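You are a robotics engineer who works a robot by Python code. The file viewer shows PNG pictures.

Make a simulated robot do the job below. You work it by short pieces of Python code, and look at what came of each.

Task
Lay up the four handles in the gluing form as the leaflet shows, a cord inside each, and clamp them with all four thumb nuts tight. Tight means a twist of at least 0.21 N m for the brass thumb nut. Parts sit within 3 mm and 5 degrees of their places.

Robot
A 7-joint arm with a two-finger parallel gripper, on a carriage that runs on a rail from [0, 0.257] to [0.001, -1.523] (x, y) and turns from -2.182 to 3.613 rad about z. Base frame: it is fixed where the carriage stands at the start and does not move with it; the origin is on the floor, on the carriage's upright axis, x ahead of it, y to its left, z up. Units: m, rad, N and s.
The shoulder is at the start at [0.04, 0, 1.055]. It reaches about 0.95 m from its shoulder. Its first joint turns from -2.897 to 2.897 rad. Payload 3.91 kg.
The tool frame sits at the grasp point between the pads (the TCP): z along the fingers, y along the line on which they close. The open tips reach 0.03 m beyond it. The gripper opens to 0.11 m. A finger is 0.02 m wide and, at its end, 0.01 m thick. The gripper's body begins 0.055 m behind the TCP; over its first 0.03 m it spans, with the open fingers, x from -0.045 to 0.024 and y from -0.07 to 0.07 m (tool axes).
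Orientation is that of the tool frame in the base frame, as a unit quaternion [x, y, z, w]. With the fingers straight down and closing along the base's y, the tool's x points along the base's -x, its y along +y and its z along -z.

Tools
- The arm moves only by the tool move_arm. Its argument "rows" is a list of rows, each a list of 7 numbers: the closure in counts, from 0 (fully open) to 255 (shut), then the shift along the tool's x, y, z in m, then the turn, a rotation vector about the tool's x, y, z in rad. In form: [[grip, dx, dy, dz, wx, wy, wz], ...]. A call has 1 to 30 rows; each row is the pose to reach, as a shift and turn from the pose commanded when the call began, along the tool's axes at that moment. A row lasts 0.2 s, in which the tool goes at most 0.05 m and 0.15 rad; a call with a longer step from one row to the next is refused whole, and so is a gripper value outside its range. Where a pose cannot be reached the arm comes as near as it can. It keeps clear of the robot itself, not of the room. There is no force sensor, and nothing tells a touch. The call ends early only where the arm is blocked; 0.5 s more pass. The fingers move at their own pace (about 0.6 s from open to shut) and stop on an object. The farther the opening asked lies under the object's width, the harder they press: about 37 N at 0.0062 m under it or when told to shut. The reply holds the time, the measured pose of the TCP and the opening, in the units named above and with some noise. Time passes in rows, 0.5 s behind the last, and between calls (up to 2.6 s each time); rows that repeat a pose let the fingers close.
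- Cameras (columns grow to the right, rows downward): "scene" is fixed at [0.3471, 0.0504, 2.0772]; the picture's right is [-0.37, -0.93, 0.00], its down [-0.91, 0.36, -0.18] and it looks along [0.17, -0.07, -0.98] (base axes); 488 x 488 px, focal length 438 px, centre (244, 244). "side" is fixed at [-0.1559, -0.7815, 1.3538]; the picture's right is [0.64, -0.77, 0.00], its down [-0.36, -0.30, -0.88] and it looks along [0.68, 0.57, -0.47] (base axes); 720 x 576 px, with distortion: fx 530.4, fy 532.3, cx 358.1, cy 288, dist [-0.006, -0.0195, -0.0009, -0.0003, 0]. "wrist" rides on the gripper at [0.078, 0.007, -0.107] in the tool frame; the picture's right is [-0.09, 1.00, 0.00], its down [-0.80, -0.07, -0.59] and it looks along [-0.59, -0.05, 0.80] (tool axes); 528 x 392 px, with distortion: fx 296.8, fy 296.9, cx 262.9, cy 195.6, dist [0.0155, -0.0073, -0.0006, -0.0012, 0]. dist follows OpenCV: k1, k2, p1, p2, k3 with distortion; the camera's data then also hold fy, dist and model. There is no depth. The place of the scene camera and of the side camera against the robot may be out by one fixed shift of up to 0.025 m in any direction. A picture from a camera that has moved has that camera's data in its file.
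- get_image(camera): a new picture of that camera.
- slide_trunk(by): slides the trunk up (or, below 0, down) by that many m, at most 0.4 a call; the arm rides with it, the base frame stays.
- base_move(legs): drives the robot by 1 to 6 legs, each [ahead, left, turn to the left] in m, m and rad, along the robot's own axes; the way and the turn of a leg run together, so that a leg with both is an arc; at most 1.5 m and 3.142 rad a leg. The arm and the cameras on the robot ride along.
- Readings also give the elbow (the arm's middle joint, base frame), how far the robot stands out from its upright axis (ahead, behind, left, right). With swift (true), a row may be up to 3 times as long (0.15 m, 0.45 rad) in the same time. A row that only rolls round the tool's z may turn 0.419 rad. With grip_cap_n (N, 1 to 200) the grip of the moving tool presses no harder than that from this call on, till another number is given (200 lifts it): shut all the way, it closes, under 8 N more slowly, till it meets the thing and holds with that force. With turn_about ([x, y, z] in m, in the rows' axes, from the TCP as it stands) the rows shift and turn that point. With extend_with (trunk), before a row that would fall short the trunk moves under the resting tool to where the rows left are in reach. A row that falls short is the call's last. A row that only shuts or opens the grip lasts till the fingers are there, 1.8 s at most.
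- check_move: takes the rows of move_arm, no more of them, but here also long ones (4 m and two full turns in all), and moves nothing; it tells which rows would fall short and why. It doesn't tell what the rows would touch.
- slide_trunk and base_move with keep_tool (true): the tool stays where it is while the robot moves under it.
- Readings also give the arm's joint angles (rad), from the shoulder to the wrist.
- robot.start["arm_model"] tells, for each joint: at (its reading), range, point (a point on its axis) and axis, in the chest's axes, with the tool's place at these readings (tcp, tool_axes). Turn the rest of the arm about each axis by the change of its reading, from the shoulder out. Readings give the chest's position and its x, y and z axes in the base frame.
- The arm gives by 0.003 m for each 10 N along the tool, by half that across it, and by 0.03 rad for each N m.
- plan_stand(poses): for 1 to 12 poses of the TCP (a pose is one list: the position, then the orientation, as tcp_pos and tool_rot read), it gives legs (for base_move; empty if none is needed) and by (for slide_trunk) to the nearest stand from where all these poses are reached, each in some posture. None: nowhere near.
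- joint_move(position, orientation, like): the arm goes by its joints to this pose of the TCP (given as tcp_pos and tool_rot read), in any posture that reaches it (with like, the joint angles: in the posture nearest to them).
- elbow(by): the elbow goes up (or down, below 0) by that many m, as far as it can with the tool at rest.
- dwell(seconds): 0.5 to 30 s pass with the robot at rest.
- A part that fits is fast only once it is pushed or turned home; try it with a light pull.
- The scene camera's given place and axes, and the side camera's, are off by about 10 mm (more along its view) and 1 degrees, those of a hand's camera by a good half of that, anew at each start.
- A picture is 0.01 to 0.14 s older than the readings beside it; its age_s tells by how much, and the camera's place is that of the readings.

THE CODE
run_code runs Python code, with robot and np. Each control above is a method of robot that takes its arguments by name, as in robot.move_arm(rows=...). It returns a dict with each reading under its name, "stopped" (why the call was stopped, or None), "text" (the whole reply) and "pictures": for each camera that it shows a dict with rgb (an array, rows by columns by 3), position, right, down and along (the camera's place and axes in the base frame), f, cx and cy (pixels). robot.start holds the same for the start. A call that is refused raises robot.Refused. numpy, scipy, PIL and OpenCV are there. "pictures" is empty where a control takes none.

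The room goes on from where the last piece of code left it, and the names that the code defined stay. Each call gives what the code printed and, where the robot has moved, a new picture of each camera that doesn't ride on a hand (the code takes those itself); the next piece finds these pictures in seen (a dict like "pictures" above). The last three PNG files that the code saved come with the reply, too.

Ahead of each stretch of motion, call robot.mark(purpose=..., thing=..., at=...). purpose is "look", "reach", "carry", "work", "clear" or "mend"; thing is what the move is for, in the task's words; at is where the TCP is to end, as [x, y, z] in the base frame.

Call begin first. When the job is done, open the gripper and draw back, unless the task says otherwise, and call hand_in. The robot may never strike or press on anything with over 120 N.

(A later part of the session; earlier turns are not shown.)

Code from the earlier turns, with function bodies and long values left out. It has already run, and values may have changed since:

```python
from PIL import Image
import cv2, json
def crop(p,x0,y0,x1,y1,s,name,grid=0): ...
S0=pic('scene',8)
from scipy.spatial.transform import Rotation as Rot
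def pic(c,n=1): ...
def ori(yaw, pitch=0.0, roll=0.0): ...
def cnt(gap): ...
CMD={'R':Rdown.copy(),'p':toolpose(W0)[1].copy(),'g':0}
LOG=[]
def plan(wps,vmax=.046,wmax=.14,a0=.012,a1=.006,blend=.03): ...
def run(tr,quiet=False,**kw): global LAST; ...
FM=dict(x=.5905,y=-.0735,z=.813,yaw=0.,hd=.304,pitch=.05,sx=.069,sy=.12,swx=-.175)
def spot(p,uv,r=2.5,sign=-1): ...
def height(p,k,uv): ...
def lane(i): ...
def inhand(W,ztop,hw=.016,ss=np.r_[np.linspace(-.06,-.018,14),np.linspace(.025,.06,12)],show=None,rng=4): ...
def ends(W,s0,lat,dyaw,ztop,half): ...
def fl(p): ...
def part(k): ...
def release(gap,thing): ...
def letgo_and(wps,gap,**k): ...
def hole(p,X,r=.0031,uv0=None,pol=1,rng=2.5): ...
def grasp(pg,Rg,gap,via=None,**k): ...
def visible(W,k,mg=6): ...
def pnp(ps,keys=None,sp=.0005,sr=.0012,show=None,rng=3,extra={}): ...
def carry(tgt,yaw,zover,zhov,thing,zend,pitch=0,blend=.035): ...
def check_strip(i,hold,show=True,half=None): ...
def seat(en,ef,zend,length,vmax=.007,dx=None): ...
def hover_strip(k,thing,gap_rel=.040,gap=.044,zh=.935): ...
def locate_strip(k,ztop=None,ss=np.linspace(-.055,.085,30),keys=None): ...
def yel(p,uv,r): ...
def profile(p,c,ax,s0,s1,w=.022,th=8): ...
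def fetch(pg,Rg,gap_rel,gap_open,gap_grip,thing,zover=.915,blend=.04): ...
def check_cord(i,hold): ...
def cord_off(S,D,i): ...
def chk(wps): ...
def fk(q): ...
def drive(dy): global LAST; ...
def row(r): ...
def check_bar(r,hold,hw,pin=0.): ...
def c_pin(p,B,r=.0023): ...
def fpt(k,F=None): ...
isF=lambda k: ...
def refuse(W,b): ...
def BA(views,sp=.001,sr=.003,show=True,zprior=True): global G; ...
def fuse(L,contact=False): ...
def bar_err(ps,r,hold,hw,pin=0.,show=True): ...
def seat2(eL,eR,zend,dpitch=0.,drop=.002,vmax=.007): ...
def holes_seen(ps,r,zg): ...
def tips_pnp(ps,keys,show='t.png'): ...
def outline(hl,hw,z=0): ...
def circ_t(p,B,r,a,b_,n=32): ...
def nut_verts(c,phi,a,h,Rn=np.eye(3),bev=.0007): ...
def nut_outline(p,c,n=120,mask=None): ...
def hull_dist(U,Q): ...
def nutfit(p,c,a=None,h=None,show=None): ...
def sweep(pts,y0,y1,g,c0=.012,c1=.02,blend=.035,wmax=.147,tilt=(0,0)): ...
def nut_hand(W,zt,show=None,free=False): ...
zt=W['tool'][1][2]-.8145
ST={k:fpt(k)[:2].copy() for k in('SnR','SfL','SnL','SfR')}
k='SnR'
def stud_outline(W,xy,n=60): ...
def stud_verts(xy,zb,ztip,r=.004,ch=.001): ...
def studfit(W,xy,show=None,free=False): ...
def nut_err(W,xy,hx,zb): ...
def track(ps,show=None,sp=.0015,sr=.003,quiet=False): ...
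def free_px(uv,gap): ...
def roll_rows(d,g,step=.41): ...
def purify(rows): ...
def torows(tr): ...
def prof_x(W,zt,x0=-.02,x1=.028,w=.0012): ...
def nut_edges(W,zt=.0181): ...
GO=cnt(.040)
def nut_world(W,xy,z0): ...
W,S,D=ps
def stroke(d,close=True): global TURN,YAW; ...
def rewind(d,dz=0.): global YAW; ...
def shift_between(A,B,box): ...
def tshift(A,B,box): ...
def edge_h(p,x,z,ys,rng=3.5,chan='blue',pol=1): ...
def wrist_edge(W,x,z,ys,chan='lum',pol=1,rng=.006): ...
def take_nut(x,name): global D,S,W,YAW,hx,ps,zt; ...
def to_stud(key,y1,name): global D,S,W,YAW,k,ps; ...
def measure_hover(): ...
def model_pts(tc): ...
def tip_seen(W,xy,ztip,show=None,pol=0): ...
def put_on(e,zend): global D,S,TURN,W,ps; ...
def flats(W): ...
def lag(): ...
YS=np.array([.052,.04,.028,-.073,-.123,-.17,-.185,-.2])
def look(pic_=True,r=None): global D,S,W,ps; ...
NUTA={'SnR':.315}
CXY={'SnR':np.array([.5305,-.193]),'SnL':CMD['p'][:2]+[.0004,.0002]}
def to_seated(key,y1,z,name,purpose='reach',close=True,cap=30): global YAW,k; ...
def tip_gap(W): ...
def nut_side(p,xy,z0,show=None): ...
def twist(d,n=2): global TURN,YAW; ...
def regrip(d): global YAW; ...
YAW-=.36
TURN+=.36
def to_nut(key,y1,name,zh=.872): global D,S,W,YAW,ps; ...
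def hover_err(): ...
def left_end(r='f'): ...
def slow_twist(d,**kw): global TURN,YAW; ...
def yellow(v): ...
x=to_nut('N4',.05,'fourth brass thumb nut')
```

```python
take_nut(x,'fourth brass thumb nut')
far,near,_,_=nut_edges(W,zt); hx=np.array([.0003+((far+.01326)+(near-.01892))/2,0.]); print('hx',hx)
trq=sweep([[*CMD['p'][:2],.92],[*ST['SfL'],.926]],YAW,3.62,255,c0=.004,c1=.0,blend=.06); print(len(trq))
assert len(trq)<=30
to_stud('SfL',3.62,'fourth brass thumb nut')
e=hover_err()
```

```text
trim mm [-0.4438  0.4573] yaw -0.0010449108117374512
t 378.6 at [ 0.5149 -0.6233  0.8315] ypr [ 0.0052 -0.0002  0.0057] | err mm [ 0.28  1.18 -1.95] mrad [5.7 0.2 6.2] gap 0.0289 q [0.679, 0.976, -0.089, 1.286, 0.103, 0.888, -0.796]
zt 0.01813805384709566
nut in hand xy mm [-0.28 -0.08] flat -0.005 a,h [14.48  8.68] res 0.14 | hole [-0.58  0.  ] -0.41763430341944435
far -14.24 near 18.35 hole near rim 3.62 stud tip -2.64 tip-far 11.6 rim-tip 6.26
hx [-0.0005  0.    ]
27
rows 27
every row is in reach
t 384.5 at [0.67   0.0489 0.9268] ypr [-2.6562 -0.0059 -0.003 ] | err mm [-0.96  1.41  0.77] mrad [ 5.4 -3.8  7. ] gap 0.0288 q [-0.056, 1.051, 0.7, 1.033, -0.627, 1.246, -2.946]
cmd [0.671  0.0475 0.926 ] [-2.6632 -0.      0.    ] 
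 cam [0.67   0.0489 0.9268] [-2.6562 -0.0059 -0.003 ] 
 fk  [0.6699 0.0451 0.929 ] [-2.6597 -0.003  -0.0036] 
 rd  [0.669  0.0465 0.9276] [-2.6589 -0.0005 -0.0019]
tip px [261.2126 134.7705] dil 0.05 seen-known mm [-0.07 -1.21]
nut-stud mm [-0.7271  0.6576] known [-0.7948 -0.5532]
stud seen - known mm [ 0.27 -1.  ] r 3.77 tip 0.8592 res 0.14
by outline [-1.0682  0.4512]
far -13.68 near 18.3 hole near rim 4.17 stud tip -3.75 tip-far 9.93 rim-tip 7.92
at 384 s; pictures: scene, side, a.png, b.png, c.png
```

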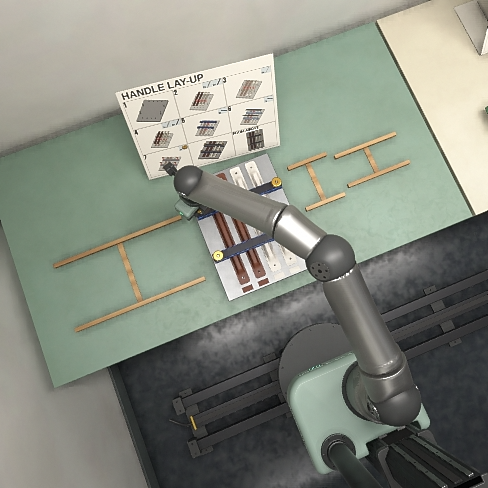

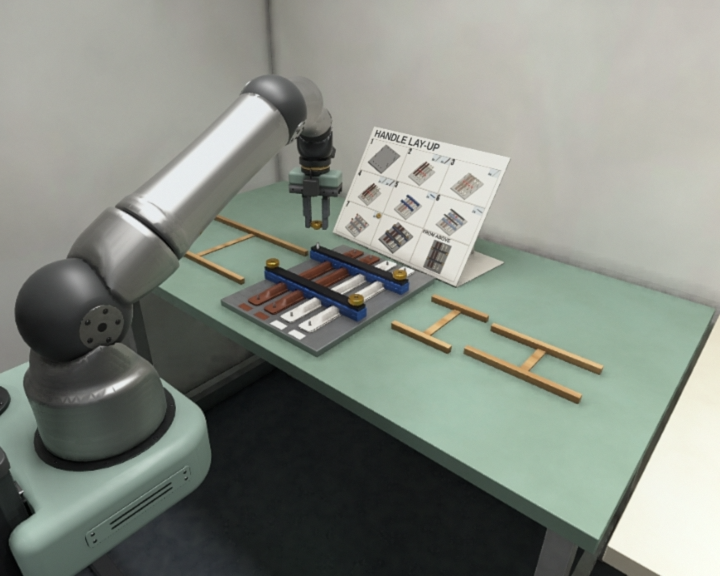

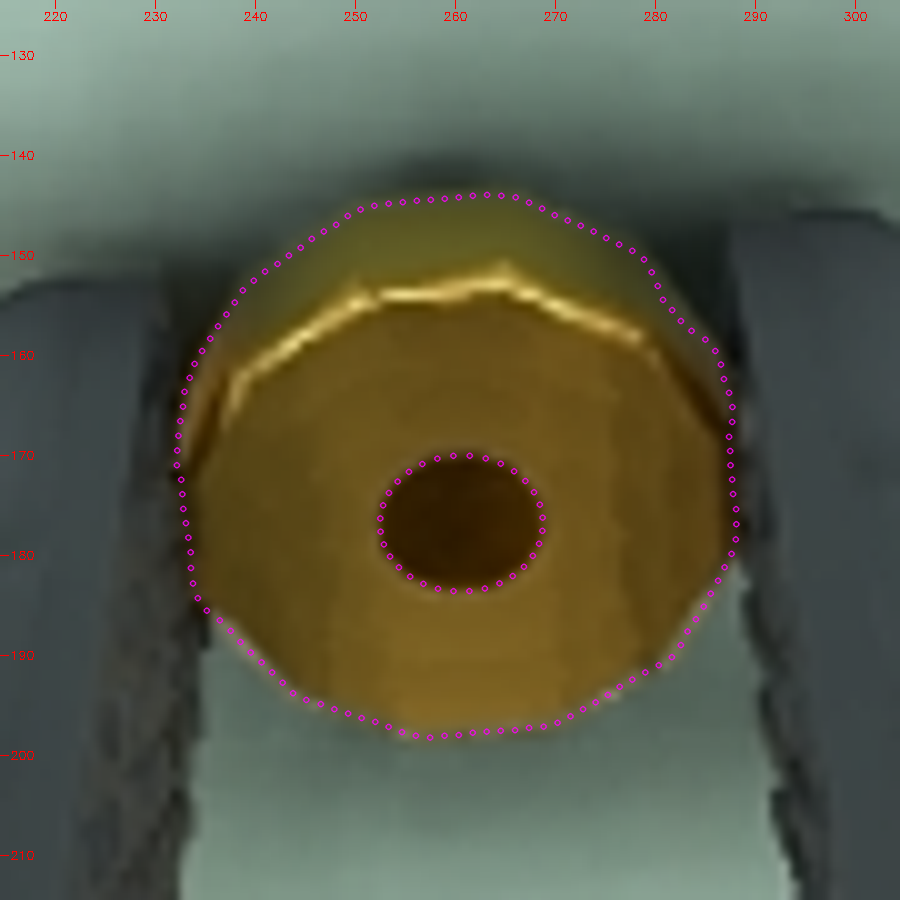

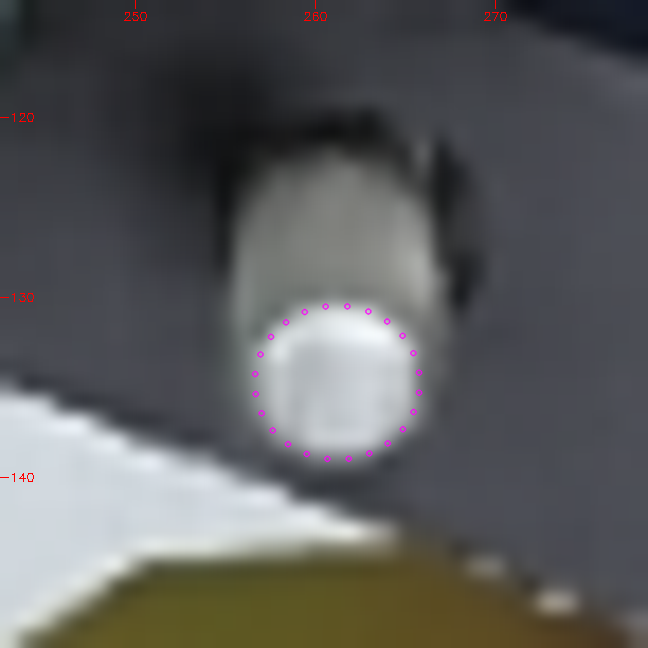

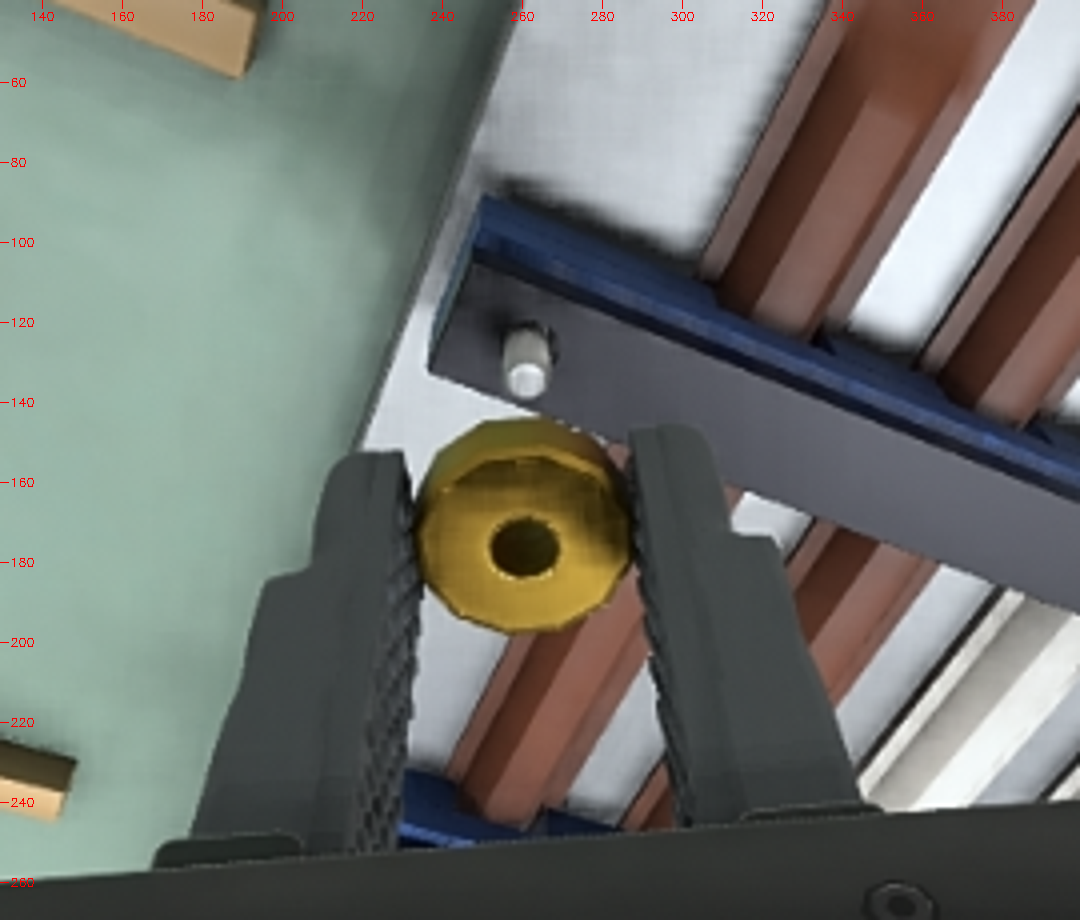

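```python
def yellow(v): return 110*(v[...,1]-v[...,2])/(v[...,1]+v[...,2]+25)
put_on(np.array([-.0006,.0006]),.881); W4_a=W; print(tip_gap(W))
```

```text
t 386.1 at [0.6693 0.0485 0.8839] ypr [-2.6585 -0.0041 -0.0012] | err mm [-2.31  1.62  2.89] mrad [ 2.9 -3.1  4.6] gap 0.0288 q [-0.061, 1.103, 0.675, 1.051, -0.648, 1.178, -2.934]
cmd [0.6716 0.0469 0.881 ] [-2.6632 -0.      0.    ] 
 cam [0.6693 0.0485 0.8839] [-2.6585 -0.0041 -0.0012] 
 fk  [0.6714 0.0437 0.8858] [-2.6612 -0.0022  0.    ] 
 rd  [0.6703 0.0462 0.8845] [-2.657  -0.0005 -0.0019]
code113:9: RuntimeWarning: invalid value encountered in log
  yl=np.log(v[:,0]+8)-np.log(v[:,2]+8); lum=np.log(v.sum(1)+15)
far -13.89 near 18.45 hole near rim 4.63 stud tip 1.21 tip-far 15.1 rim-tip 3.41
(np.float64(197.27), np.float64(174.1), np.float64(23.18))
at 386 s; pictures: scene, side, a.png
```

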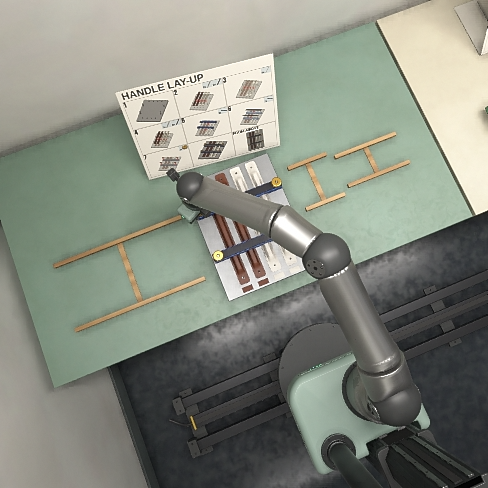

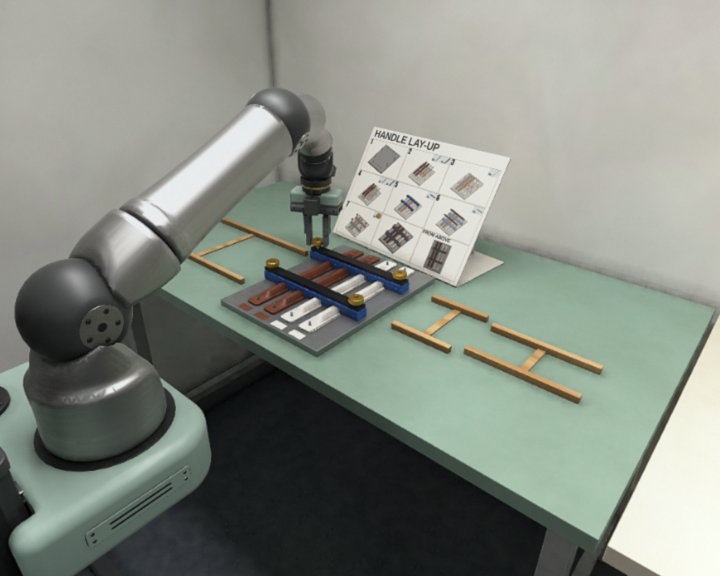

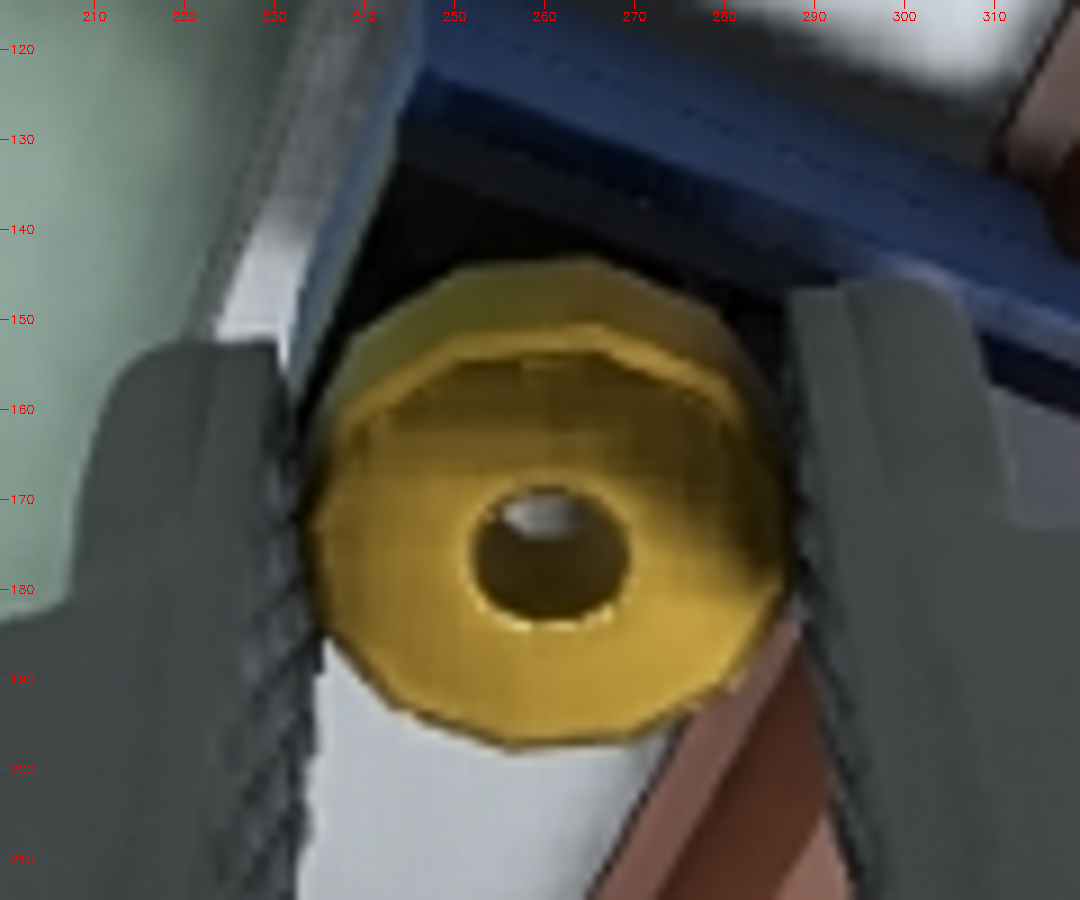

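```python
robot.mark(purpose='work',thing='fourth brass thumb nut',at=[*fl(ST[k]),.881])
t_=robot.check_move(rows=torows(roll_rows(-6.45,255)))['text']; print(t_); assert t_.startswith('every')
stroke(6.45,False); look(False); print(tip_gap(W))
z1=np.mean([LOG[-1][2][2],fk(LOG[-1][4]['joint angles'])[1][2],LOG[-1][4]['tcp_pos'][2]]); print('z',z1)
if z1<.8841:
    rewind(2*np.pi); stroke(2*np.pi); look(False); print(tip_gap(W))
    rewind(2*np.pi,-.001); stroke(2*np.pi); look(r='f'); print(tip_gap(W))
```

```text
every row is in reach
t 389.9 at [0.6697 0.0474 0.882 ] ypr [-2.8237 -0.0063 -0.0059] | err mm [-1.83  0.55  0.96] mrad [ 7.5 -4.1  6.3] gap 0.0288 q [-0.644, 1.077, -0.579, 1.058, 0.564, 1.147, 2.92]
yaw lag mrad [6.3 4.9 4.6] mean 5.3 | z cmd 0.881 cam,fk,rd [0.882  0.884  0.8839] gap 0.0288
flats,xy,res (np.float64(0.021), array([-1.06, -0.33]), np.float64(0.28)) turned 6.45 yaw -2.83
(np.float64(197.37), np.float64(175.45), np.float64(21.93))
z 0.8832768396752039
t 394.2 at [0.67   0.0462 0.882 ] ypr [-2.8191 -0.0024 -0.011 ] | err mm [-1.61 -0.61  1.  ] mrad [11.2  1.1 10.9] gap 0.0401 q [-0.065, 1.101, 0.656, 1.052, -0.623, 1.168, -2.784]
t 399.2 at [0.6703 0.0468 0.8806] ypr [-2.8278 -0.0002 -0.0042] | err mm [-1.26 -0.02 -0.38] mrad [4.  1.1 2.2] gap 0.0292 q [-0.641, 1.082, -0.574, 1.051, 0.559, 1.152, 2.929]
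yaw lag mrad [2.2 0.7 2.6] mean 1.8 | z cmd 0.881 cam,fk,rd [0.8806 0.882  0.8811] gap 0.0292
flats,xy,res (np.float64(0.013), array([-1.55, -0.13]), np.float64(0.18)) turned 12.73 yaw -2.83
(np.float64(198.27), np.float64(177.46), np.float64(20.82))
t 404.1 at [0.6703 0.0463 0.8815] ypr [-2.827  -0.0004 -0.001 ] | err mm [-1.31 -0.59  1.47] mrad [ 1.1 -0.1  3. ] gap 0.0402 q [-0.07, 1.103, 0.654, 1.049, -0.628, 1.171, -2.772]
t 409.1 at [0.6694 0.0473 0.8798] ypr [-2.8274 -0.0005 -0.0037] | err mm [-2.2   0.41 -0.21] mrad [3.6 0.7 2.6] gap 0.0291 q [-0.639, 1.082, -0.572, 1.051, 0.557, 1.15, 2.927]
yaw lag mrad [2.6 2.4 4.6] mean 3.2 | z cmd 0.88 cam,fk,rd [0.8798 0.8817 0.8796] gap 0.0291
flats,xy,res (np.float64(0.056), array([-1.38, -0.28]), np.float64(0.27)) turned 19.02 yaw -2.83
caul bottom [-0.16 -0.35 -1.45 -1.1  -0.59 -0.56 -0.6  -0.6 ]
(np.float64(197.99), np.float64(178.35), np.float64(19.63))
at 409 s; pictures: scene, side, a.png
```

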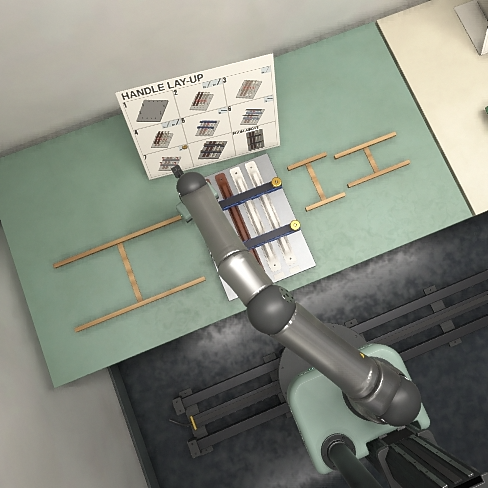

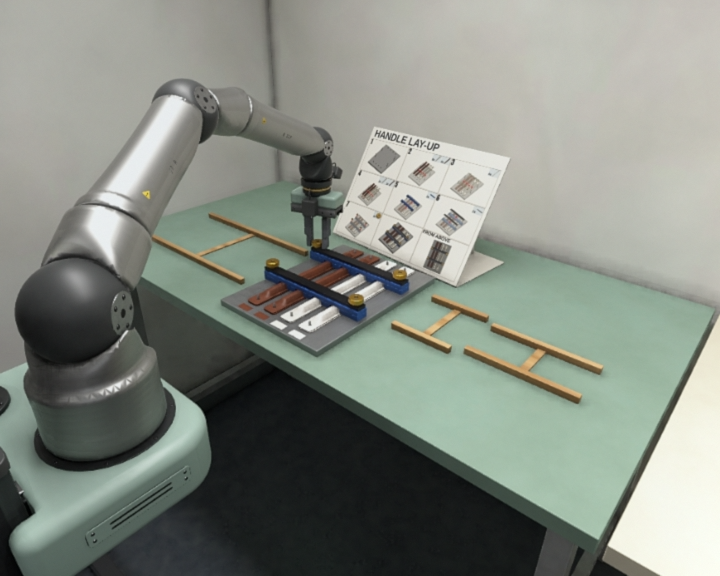

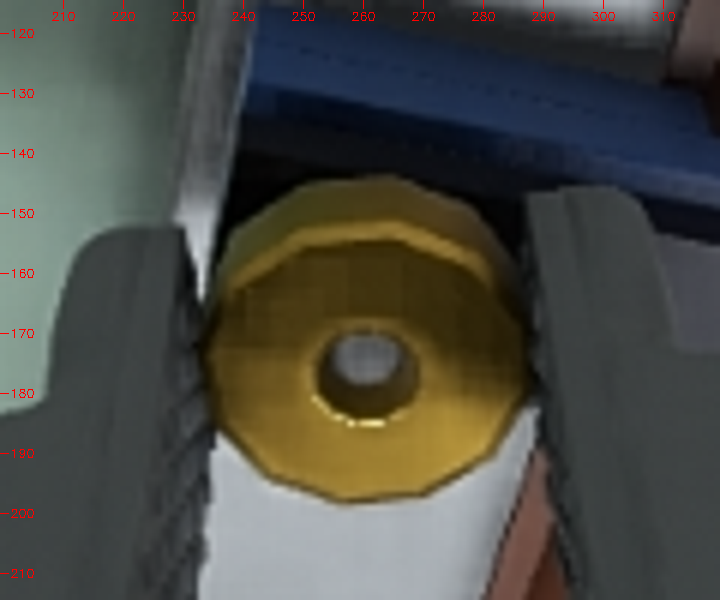

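```python
def rewind(d,dp=None):
    global YAW
    tr=[(CMD['p'].copy(),CMD['R'],GO)]
    if dp is not None:
        R0=CMD['R']; p1=CMD['p']+dp; n=int(np.ceil((d-.14-.2)/.415)); A=np.r_[.14,.14+(d-.34)*(np.arange(n)+1)/n,d]
        tr+=[(p1,R0@Rot.from_rotvec([0,0,-a]).as_matrix(),GO) for a in A]
    else: tr+=roll_rows(d,GO)
    run(tr); YAW+=d
rewind(2*np.pi+.05,np.array([-.0008,0,-.0003]))
run([(CMD['p'].copy(),CMD['R'],255)]+roll_rows(-5.4,255),grip_cap_n=37); YAW-=5.4; TURN+=5.4
look(r='f'); print(tip_gap(W))
```

```text
t 413.8 at [0.6704 0.0473 0.8814] ypr [-2.7747  0.0029 -0.0056] | err mm [-0.41  0.5   1.66] mrad [4.2 4.7 5.3] gap 0.0398 q [-0.061, 1.105, 0.67, 1.052, -0.637, 1.175, -2.822]
t 417.7 at [0.6698 0.0468 0.8798] ypr [-1.8976 -0.0055  0.0035] | err mm [-0.96 -0.07  0.05] mrad [ 4.  -5.1 -0.8] gap 0.0289 q [-0.567, 1.042, -0.403, 1.063, 0.393, 1.101, 2.072]
yaw lag mrad [-0.8  0.3 -1.2] mean -0.6 | z cmd 0.8797 cam,fk,rd [0.8798 0.8813 0.8797] gap 0.0289
flats,xy,res (np.float64(-0.037), array([-0.91, -0.07]), np.float64(0.46)) turned 24.42 yaw -1.9
caul bottom [ 0.06 -0.35 -1.57 -1.15 -0.57 -0.62 -0.66 -0.51]
(np.float64(196.78), np.float64(177.45), np.float64(19.33))
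at 418 s; pictures: scene, side, a.png
```

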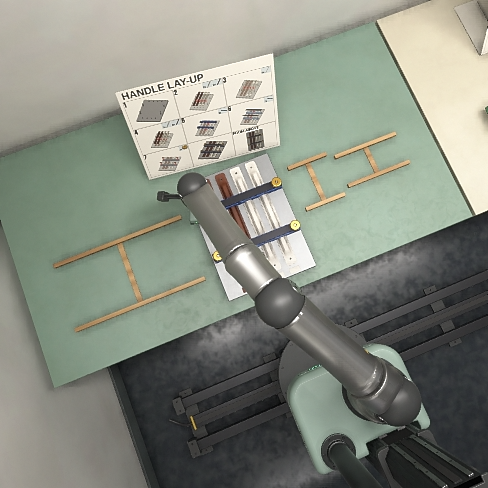

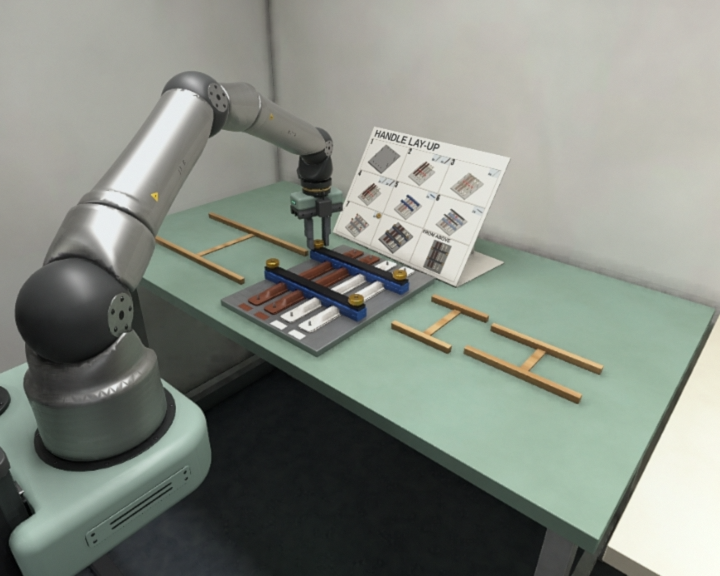

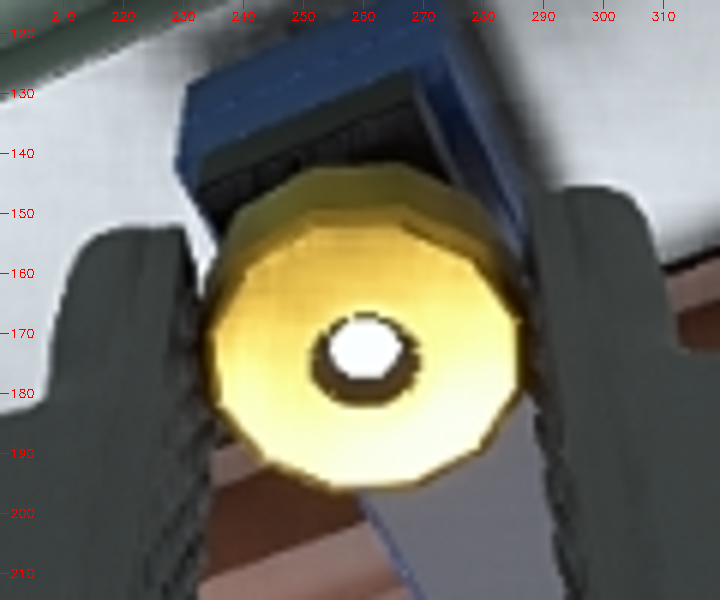

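```python
slow_twist(.95); look(r='f'); print(tip_gap(W))
```

```text
t 420.1 at [0.6696 0.0487 0.8783] ypr [-2.8412 -0.0014 -0.0019] | err mm [-1.18  1.81 -1.39] mrad [ 2.2 -0.8  5.6] gap 0.0289 q [-0.644, 1.08, -0.576, 1.056, 0.557, 1.147, 2.941]
yaw lag mrad [5.6 6.  7.3] mean 6.3 | z cmd 0.8797 cam,fk,rd [0.8783 0.8821 0.8804] gap 0.0289
flats,xy,res (np.float64(-0.055), array([-0.03, -0.09]), np.float64(0.16)) turned 25.37 yaw -2.85
caul bottom [-0.21 -0.47 -1.39 -1.15 -0.44 -0.32 -0.54 -0.62]
(np.float64(195.59), np.float64(177.52), np.float64(18.07))
at 420 s; pictures: scene, side, a.png
```

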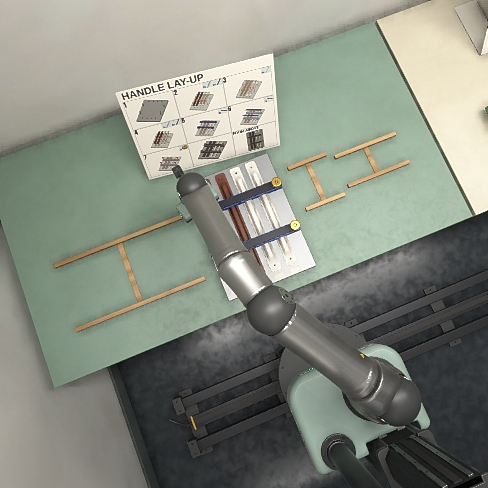

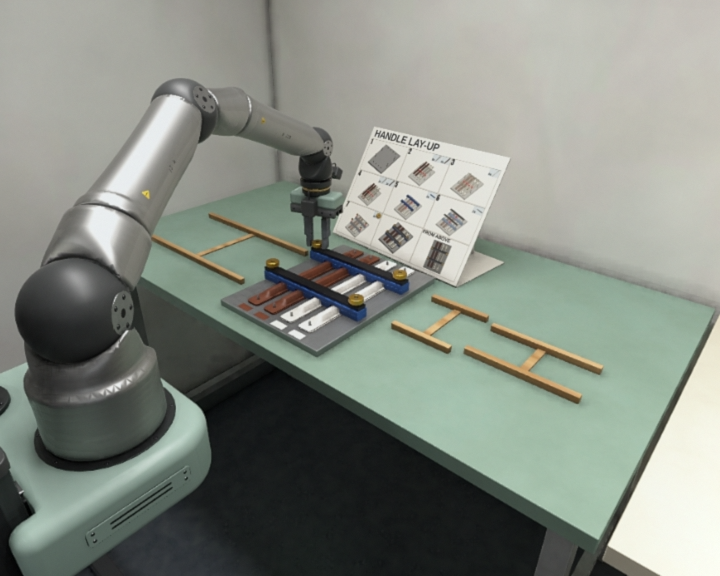

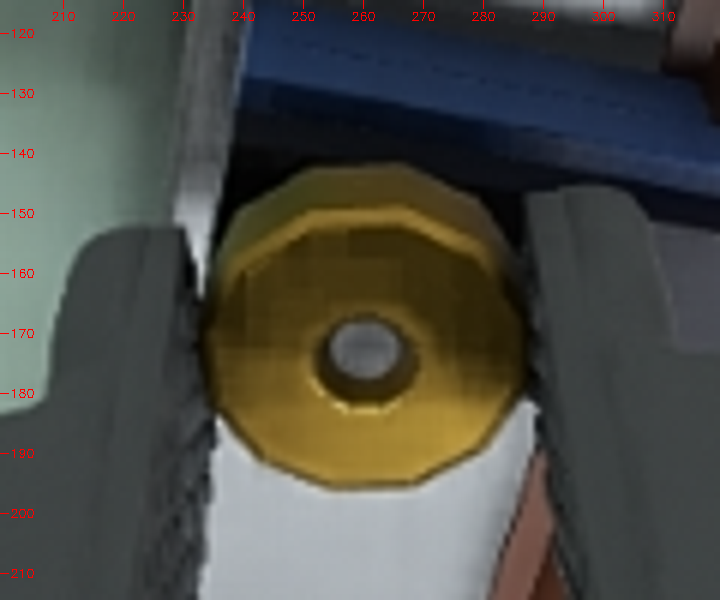

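```python
regrip(5*np.pi/6-.035); slow_twist(.7); look(r='f')
```

```text
t 423.6 at [0.669  0.0478 0.8804] ypr [-0.2541 -0.0031  0.0059] | err mm [-1.78  0.96  0.72] mrad [6.5 1.5 9.7] gap 0.0284 q [-0.4, 1.011, -0.058, 1.054, 0.063, 1.077, 0.597]
t 425.3 at [0.6704 0.0482 0.8811] ypr [-0.9488 -0.0005  0.0054] | err mm [-0.41  1.38  1.43] mrad [ 3.5 -4.1 15. ] gap 0.0284 q [-0.473, 1.016, -0.202, 1.059, 0.195, 1.079, 1.223]
yaw lag mrad [15.  18.2 17.8] mean 17.0 | z cmd 0.8797 cam,fk,rd [0.8811 0.8829 0.8821] gap 0.0284
flats,xy,res (np.float64(0.096), array([-0.89,  0.03]), np.float64(0.59)) turned 26.07 yaw -0.96
caul bottom [-0.15 -0.22 -1.69 -1.07 -0.57 -0.23 -0.51 -0.51]
at 425 s; pictures: scene, side, a.png
```

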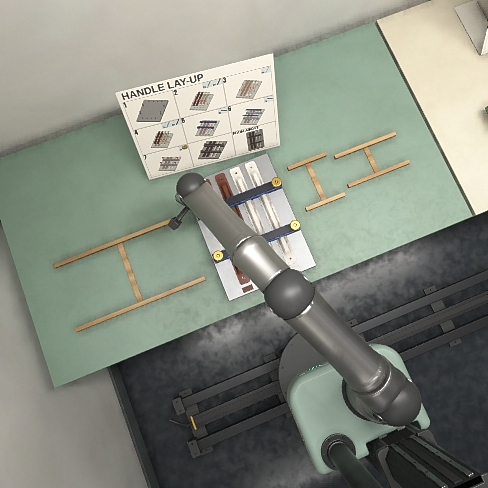

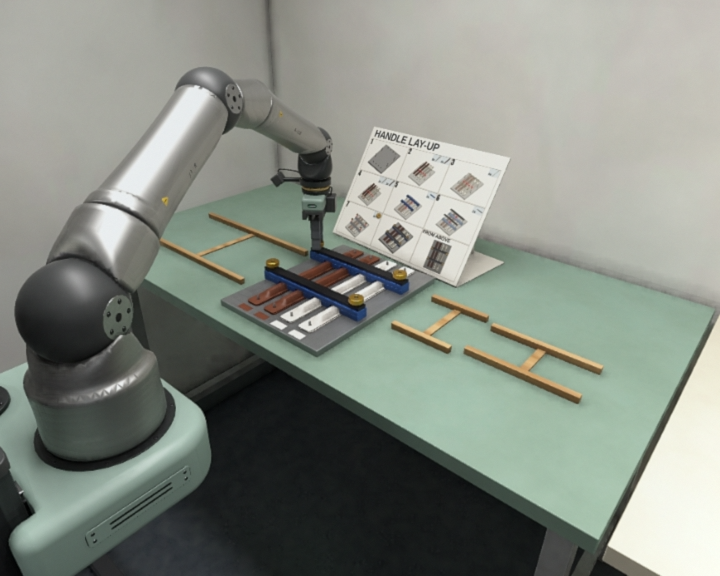

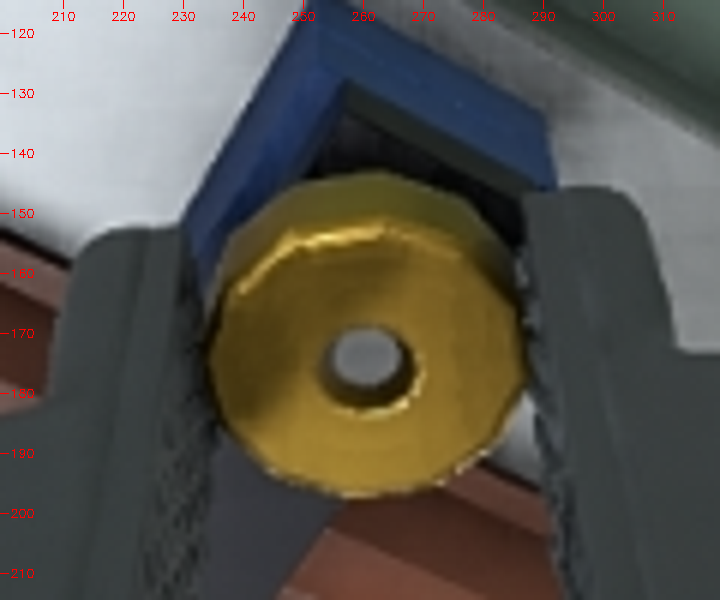

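```python
NUTA['SfL']=(YAW+.017+.11)%(np.pi/6)
tr,y1=to_seated('SfR',.1,.8808,'third brass thumb nut','reach')
run(tr); YAW=y1; TURN=23.63; look(False)
robot.mark(purpose='work',thing='third brass thumb nut',at=fl(CMD['p']))
slow_twist(1.2); look(r='f')
```

```text
rows 15 yaw 0.2591914291880919 lowest over the nuts 0.912
t 429.3 at [ 0.6699 -0.1928  0.8805] ypr [0.2676 0.0034 0.0058] | err mm [-0.56 -0.22 -0.28] mrad [ 6.5 -1.7  8.4] gap 0.0286 q [0.01, 0.88, 0.031, 1.325, -0.021, 0.935, -0.241]
yaw lag mrad [8.4 8.  6.6] mean 7.7 | z cmd 0.8808 cam,fk,rd [0.8805 0.8802 0.8806] gap 0.0286
flats,xy,res (np.float64(-0.011), array([-0.59, -0.1 ]), np.float64(0.18)) turned 23.63 yaw 0.26
t 432.0 at [ 0.6696 -0.1925  0.8801] ypr [-0.9276 -0.0075  0.0007] | err mm [-0.81  0.11 -0.69] mrad [ 6.5  3.9 13.3] gap 0.0286 q [-0.15, 0.895, -0.239, 1.318, 0.236, 0.958, 0.792]
yaw lag mrad [13.3 13.7 15.4] mean 14.1 | z cmd 0.8808 cam,fk,rd [0.8801 0.8812 0.8805] gap 0.0286
flats,xy,res (np.float64(0.035), array([-0.7 , -0.02]), np.float64(0.17)) turned 24.83 yaw -0.94
caul bottom [ 0.24 -0.4  -0.95 -1.11 -0.69 -0.58 -0.68 -0.58]
at 432 s; pictures: scene, side, a.png
```

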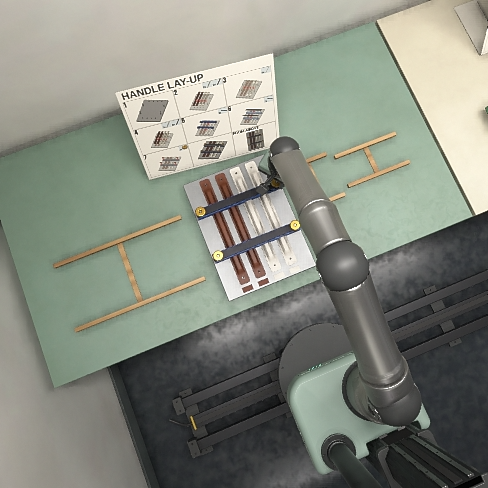

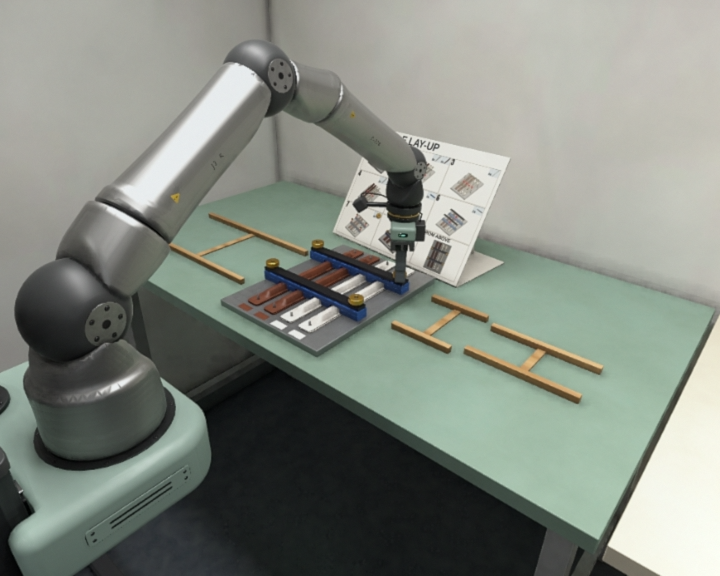

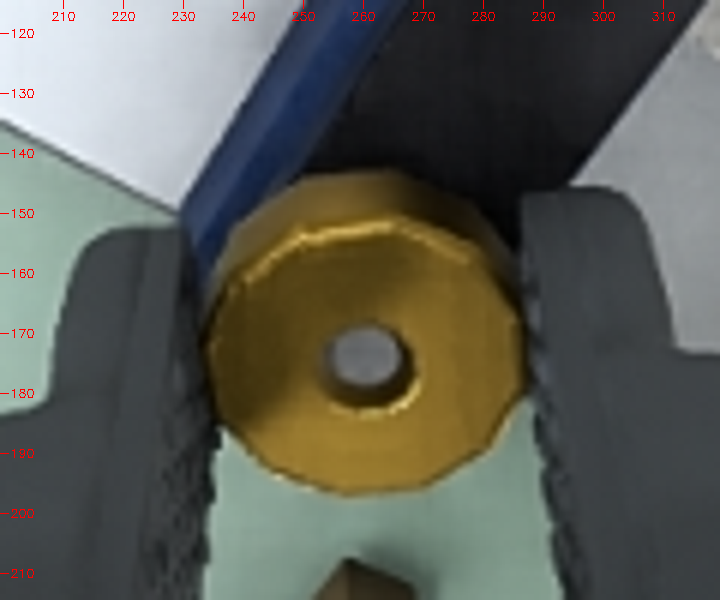

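```python
slow_twist(.7); look(r='f')
```

```text
t 433.7 at [ 0.6698 -0.1912  0.8809] ypr [-1.6261 -0.0118 -0.0018] | err mm [-0.63  1.39  0.11] mrad [11.9  1.1 14.8] gap 0.0288 q [-0.237, 0.916, -0.389, 1.319, 0.382, 0.981, 1.403]
yaw lag mrad [14.8 13.9 13. ] mean 13.9 | z cmd 0.8808 cam,fk,rd [0.8809 0.8816 0.8813] gap 0.0288
flats,xy,res (np.float64(0.166), array([0.92, 0.46]), np.float64(0.37)) turned 25.53 yaw -1.64
caul bottom [ 0.27 -0.18 -1.13 -1.08 -0.66 -0.79 -0.56 -0.6 ]
at 434 s; pictures: scene, side, a.png
```

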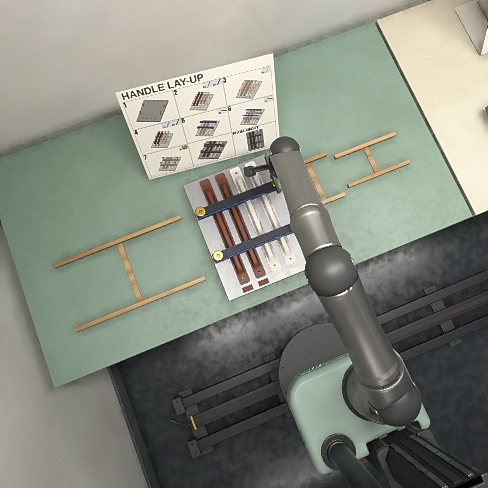

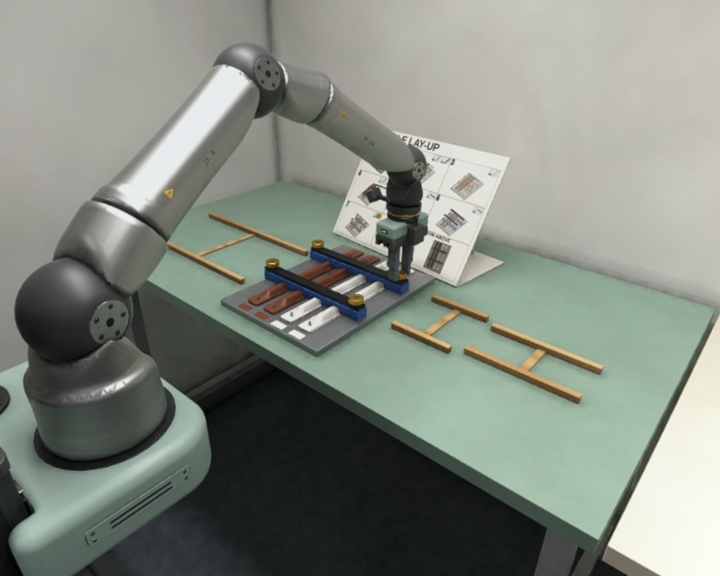

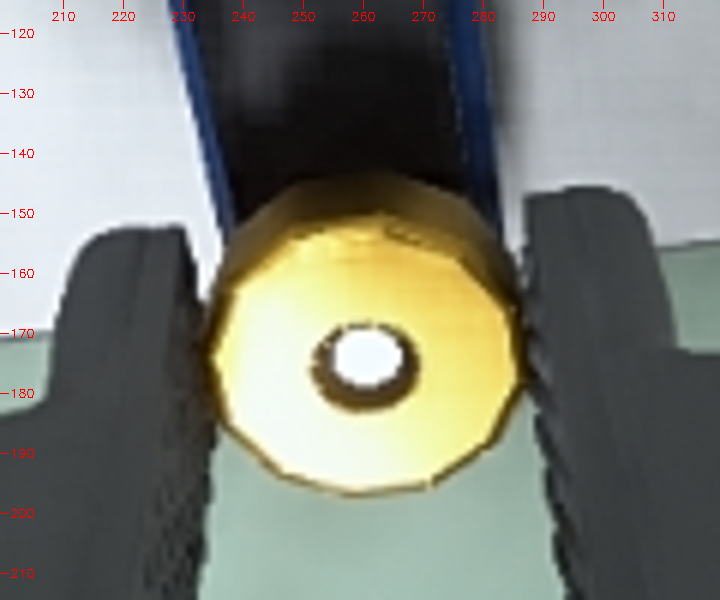

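```python
slow_twist(.6); look(r='f')
```

```text
t 435.4 at [ 0.6716 -0.1916  0.8817] ypr [-2.2239 -0.0072 -0.003 ] | err mm [1.17 1.05 0.87] mrad [ 7.5 -2.  16.9] gap 0.0287 q [-0.309, 0.942, -0.517, 1.319, 0.501, 1.007, 1.929]
yaw lag mrad [16.9 18.3 18.6] mean 17.9 | z cmd 0.8808 cam,fk,rd [0.8817 0.8827 0.8818] gap 0.0287
flats,xy,res (np.float64(0.124), array([-0.46,  0.2 ]), np.float64(0.16)) turned 26.13 yaw -2.24
caul bottom [ 0.26 -0.4  -1.21 -1.17 -0.86 -0.5  -0.63 -0.71]
at 435 s; pictures: scene, side, a.png
```

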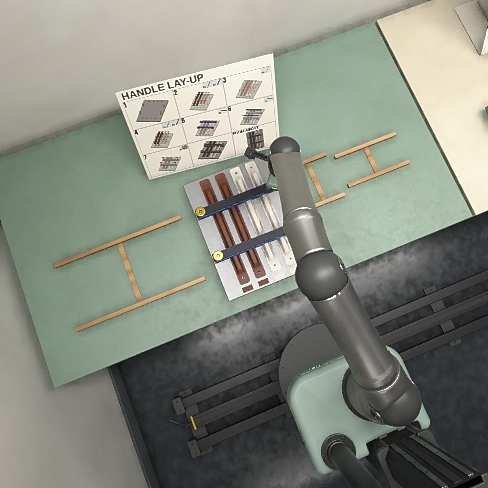

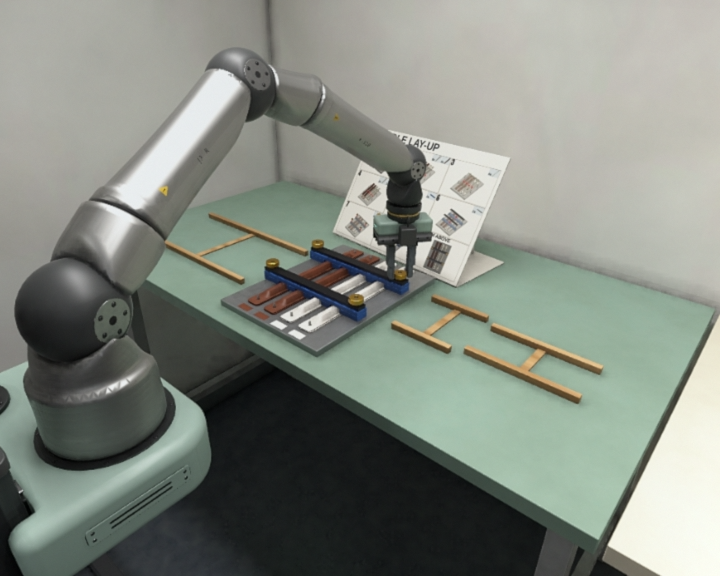

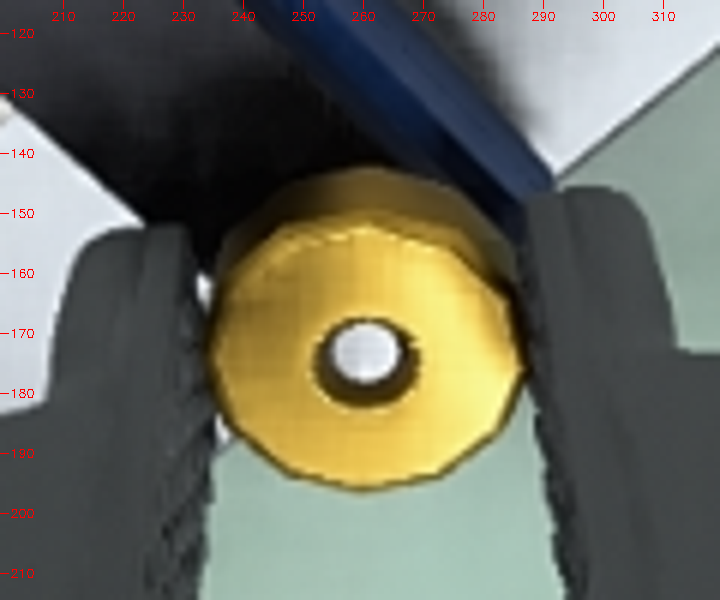

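```python
NUTA['SfR']=(YAW+.018+.14)%(np.pi/6)
tr,y1=to_seated('SnR',-.9,.8805,'first brass thumb nut','reach')
run(tr); YAW=y1; TURN=0; look(False); Wx=W
robot.mark(purpose='work',thing='first brass thumb nut',at=fl(CMD['p']))
slow_twist(.36); look(r='n')
```

```text
rows 14 yaw -0.9443951023931951 lowest over the nuts 0.912
t 438.8 at [ 0.5291 -0.1918  0.8809] ypr [-0.9372 -0.0073  0.0023] | err mm [-1.36  1.19  0.42] mrad [7.2 2.4 7.2] gap 0.0288 q [-0.199, 0.6, -0.237, 1.902, 0.225, 0.665, 0.764]
yaw lag mrad [7.2 8.4 9.2] mean 8.3 | z cmd 0.8805 cam,fk,rd [0.8809 0.8821 0.8817] gap 0.0288
flats,xy,res (np.float64(-0.021), array([ 0.55, -0.08]), np.float64(0.25)) turned 0 yaw -0.94
t 440.6 at [ 0.5298 -0.193   0.8816] ypr [-1.2875 -0.0032  0.0014] | err mm [-0.68  0.01  1.14] mrad [ 3.5 -0.5 16.9] gap 0.0285 q [-0.271, 0.611, -0.326, 1.904, 0.304, 0.672, 1.054]
yaw lag mrad [16.9 15.  15.6] mean 15.8 | z cmd 0.8805 cam,fk,rd [0.8816 0.8819 0.8818] gap 0.0285
flats,xy,res (np.float64(-0.202), array([ 0.26, -0.11]), np.float64(0.18)) turned 0.36 yaw -1.3
caul bottom [-0.35  0.16 -0.63 -1.18 -0.92 -0.31 -0.36 -0.8 ]
at 441 s; pictures: scene, side, a.png
```

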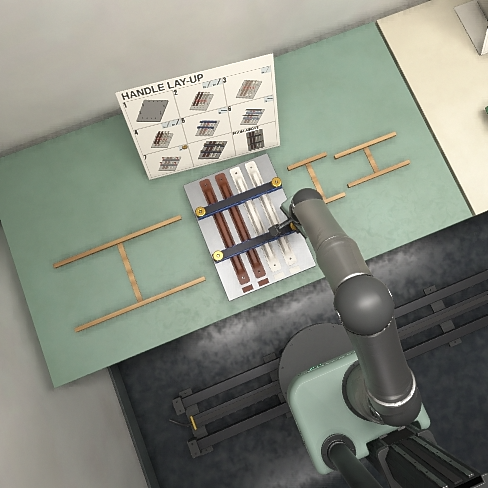

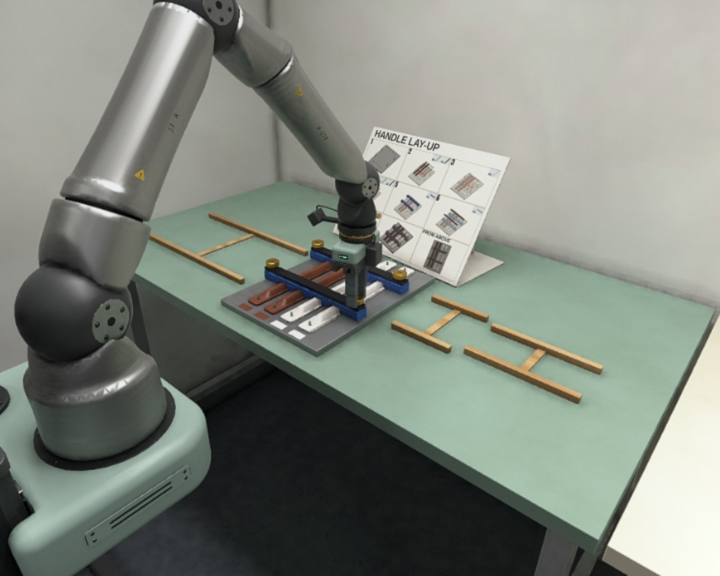

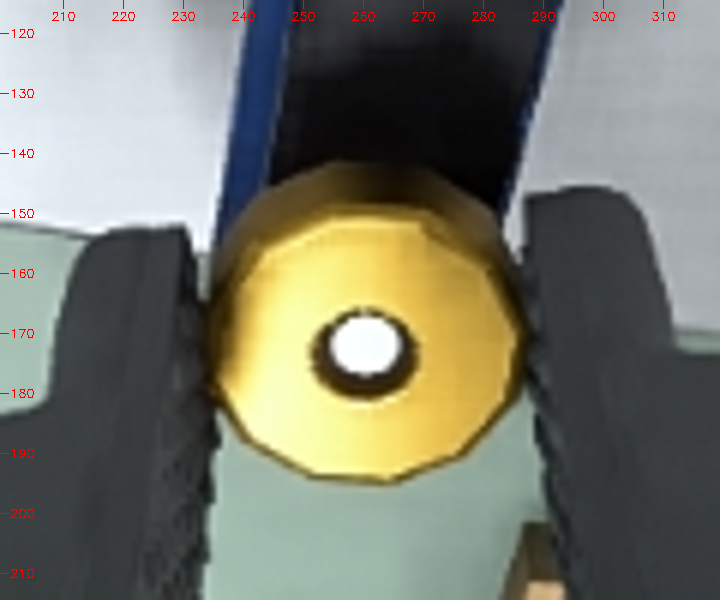

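```python
pe=np.array([.45,-.40,1.0]); robot.mark(purpose='clear',thing='gluing form',at=fl(pe))
tr=[(CMD['p'].copy(),CMD['R'],cnt(.046))]+plan([([*CMD['p'][:2],.93],CMD['R'],cnt(.046)),(pe,ori(-.5),0)],blend=.03)
run(tr,grip_cap_n=200); YAW=-.5
Df=pic('side',16); Sf=pic('scene',16)
crop(Df,210,215,440,365,5.5,'a.png',20); crop(Sf,165,135,335,315,6,'b.png',20)
for r in 'nf': print(r,edge_h(Df,row(r)[0]-.016,FM['z']+.008,YS))
for kk in ST: print(kk,'top z by side camera',nut_side(Df,ST[kk],.861))
a=np.hstack([S0['rgb'],Sf['rgb']]); Image.fromarray(cv2.resize(a,None,fx=1.45,fy=1.45,interpolation=cv2.INTER_CUBIC)).save('c.png')
```

```text
t 444.1 at [ 0.4491 -0.4012  0.9986] ypr [-0.4908 -0.0077  0.0022] | err mm [-0.88 -1.16 -1.41] mrad [5.6 5.8 9.2] gap 0.1101 q [0.209, 0.332, -0.295, 1.939, 0.126, 0.894, -0.073]
n [-0.36  0.24 -0.53 -0.59 -0.53 -0.16 -0.03 -0.57]
f [ 0.28 -0.21 -1.26 -1.1  -0.8  -0.5  -0.65 -0.57]
SnR top z by side camera (np.float64(0.8599), 30)
SfL top z by side camera (np.float64(0.8595), 39)
SnL top z by side camera (np.float64(0.8599), 35)
SfR top z by side camera (np.float64(0.8594), 36)
at 444 s; pictures: scene, side, a.png, b.png, c.png
```

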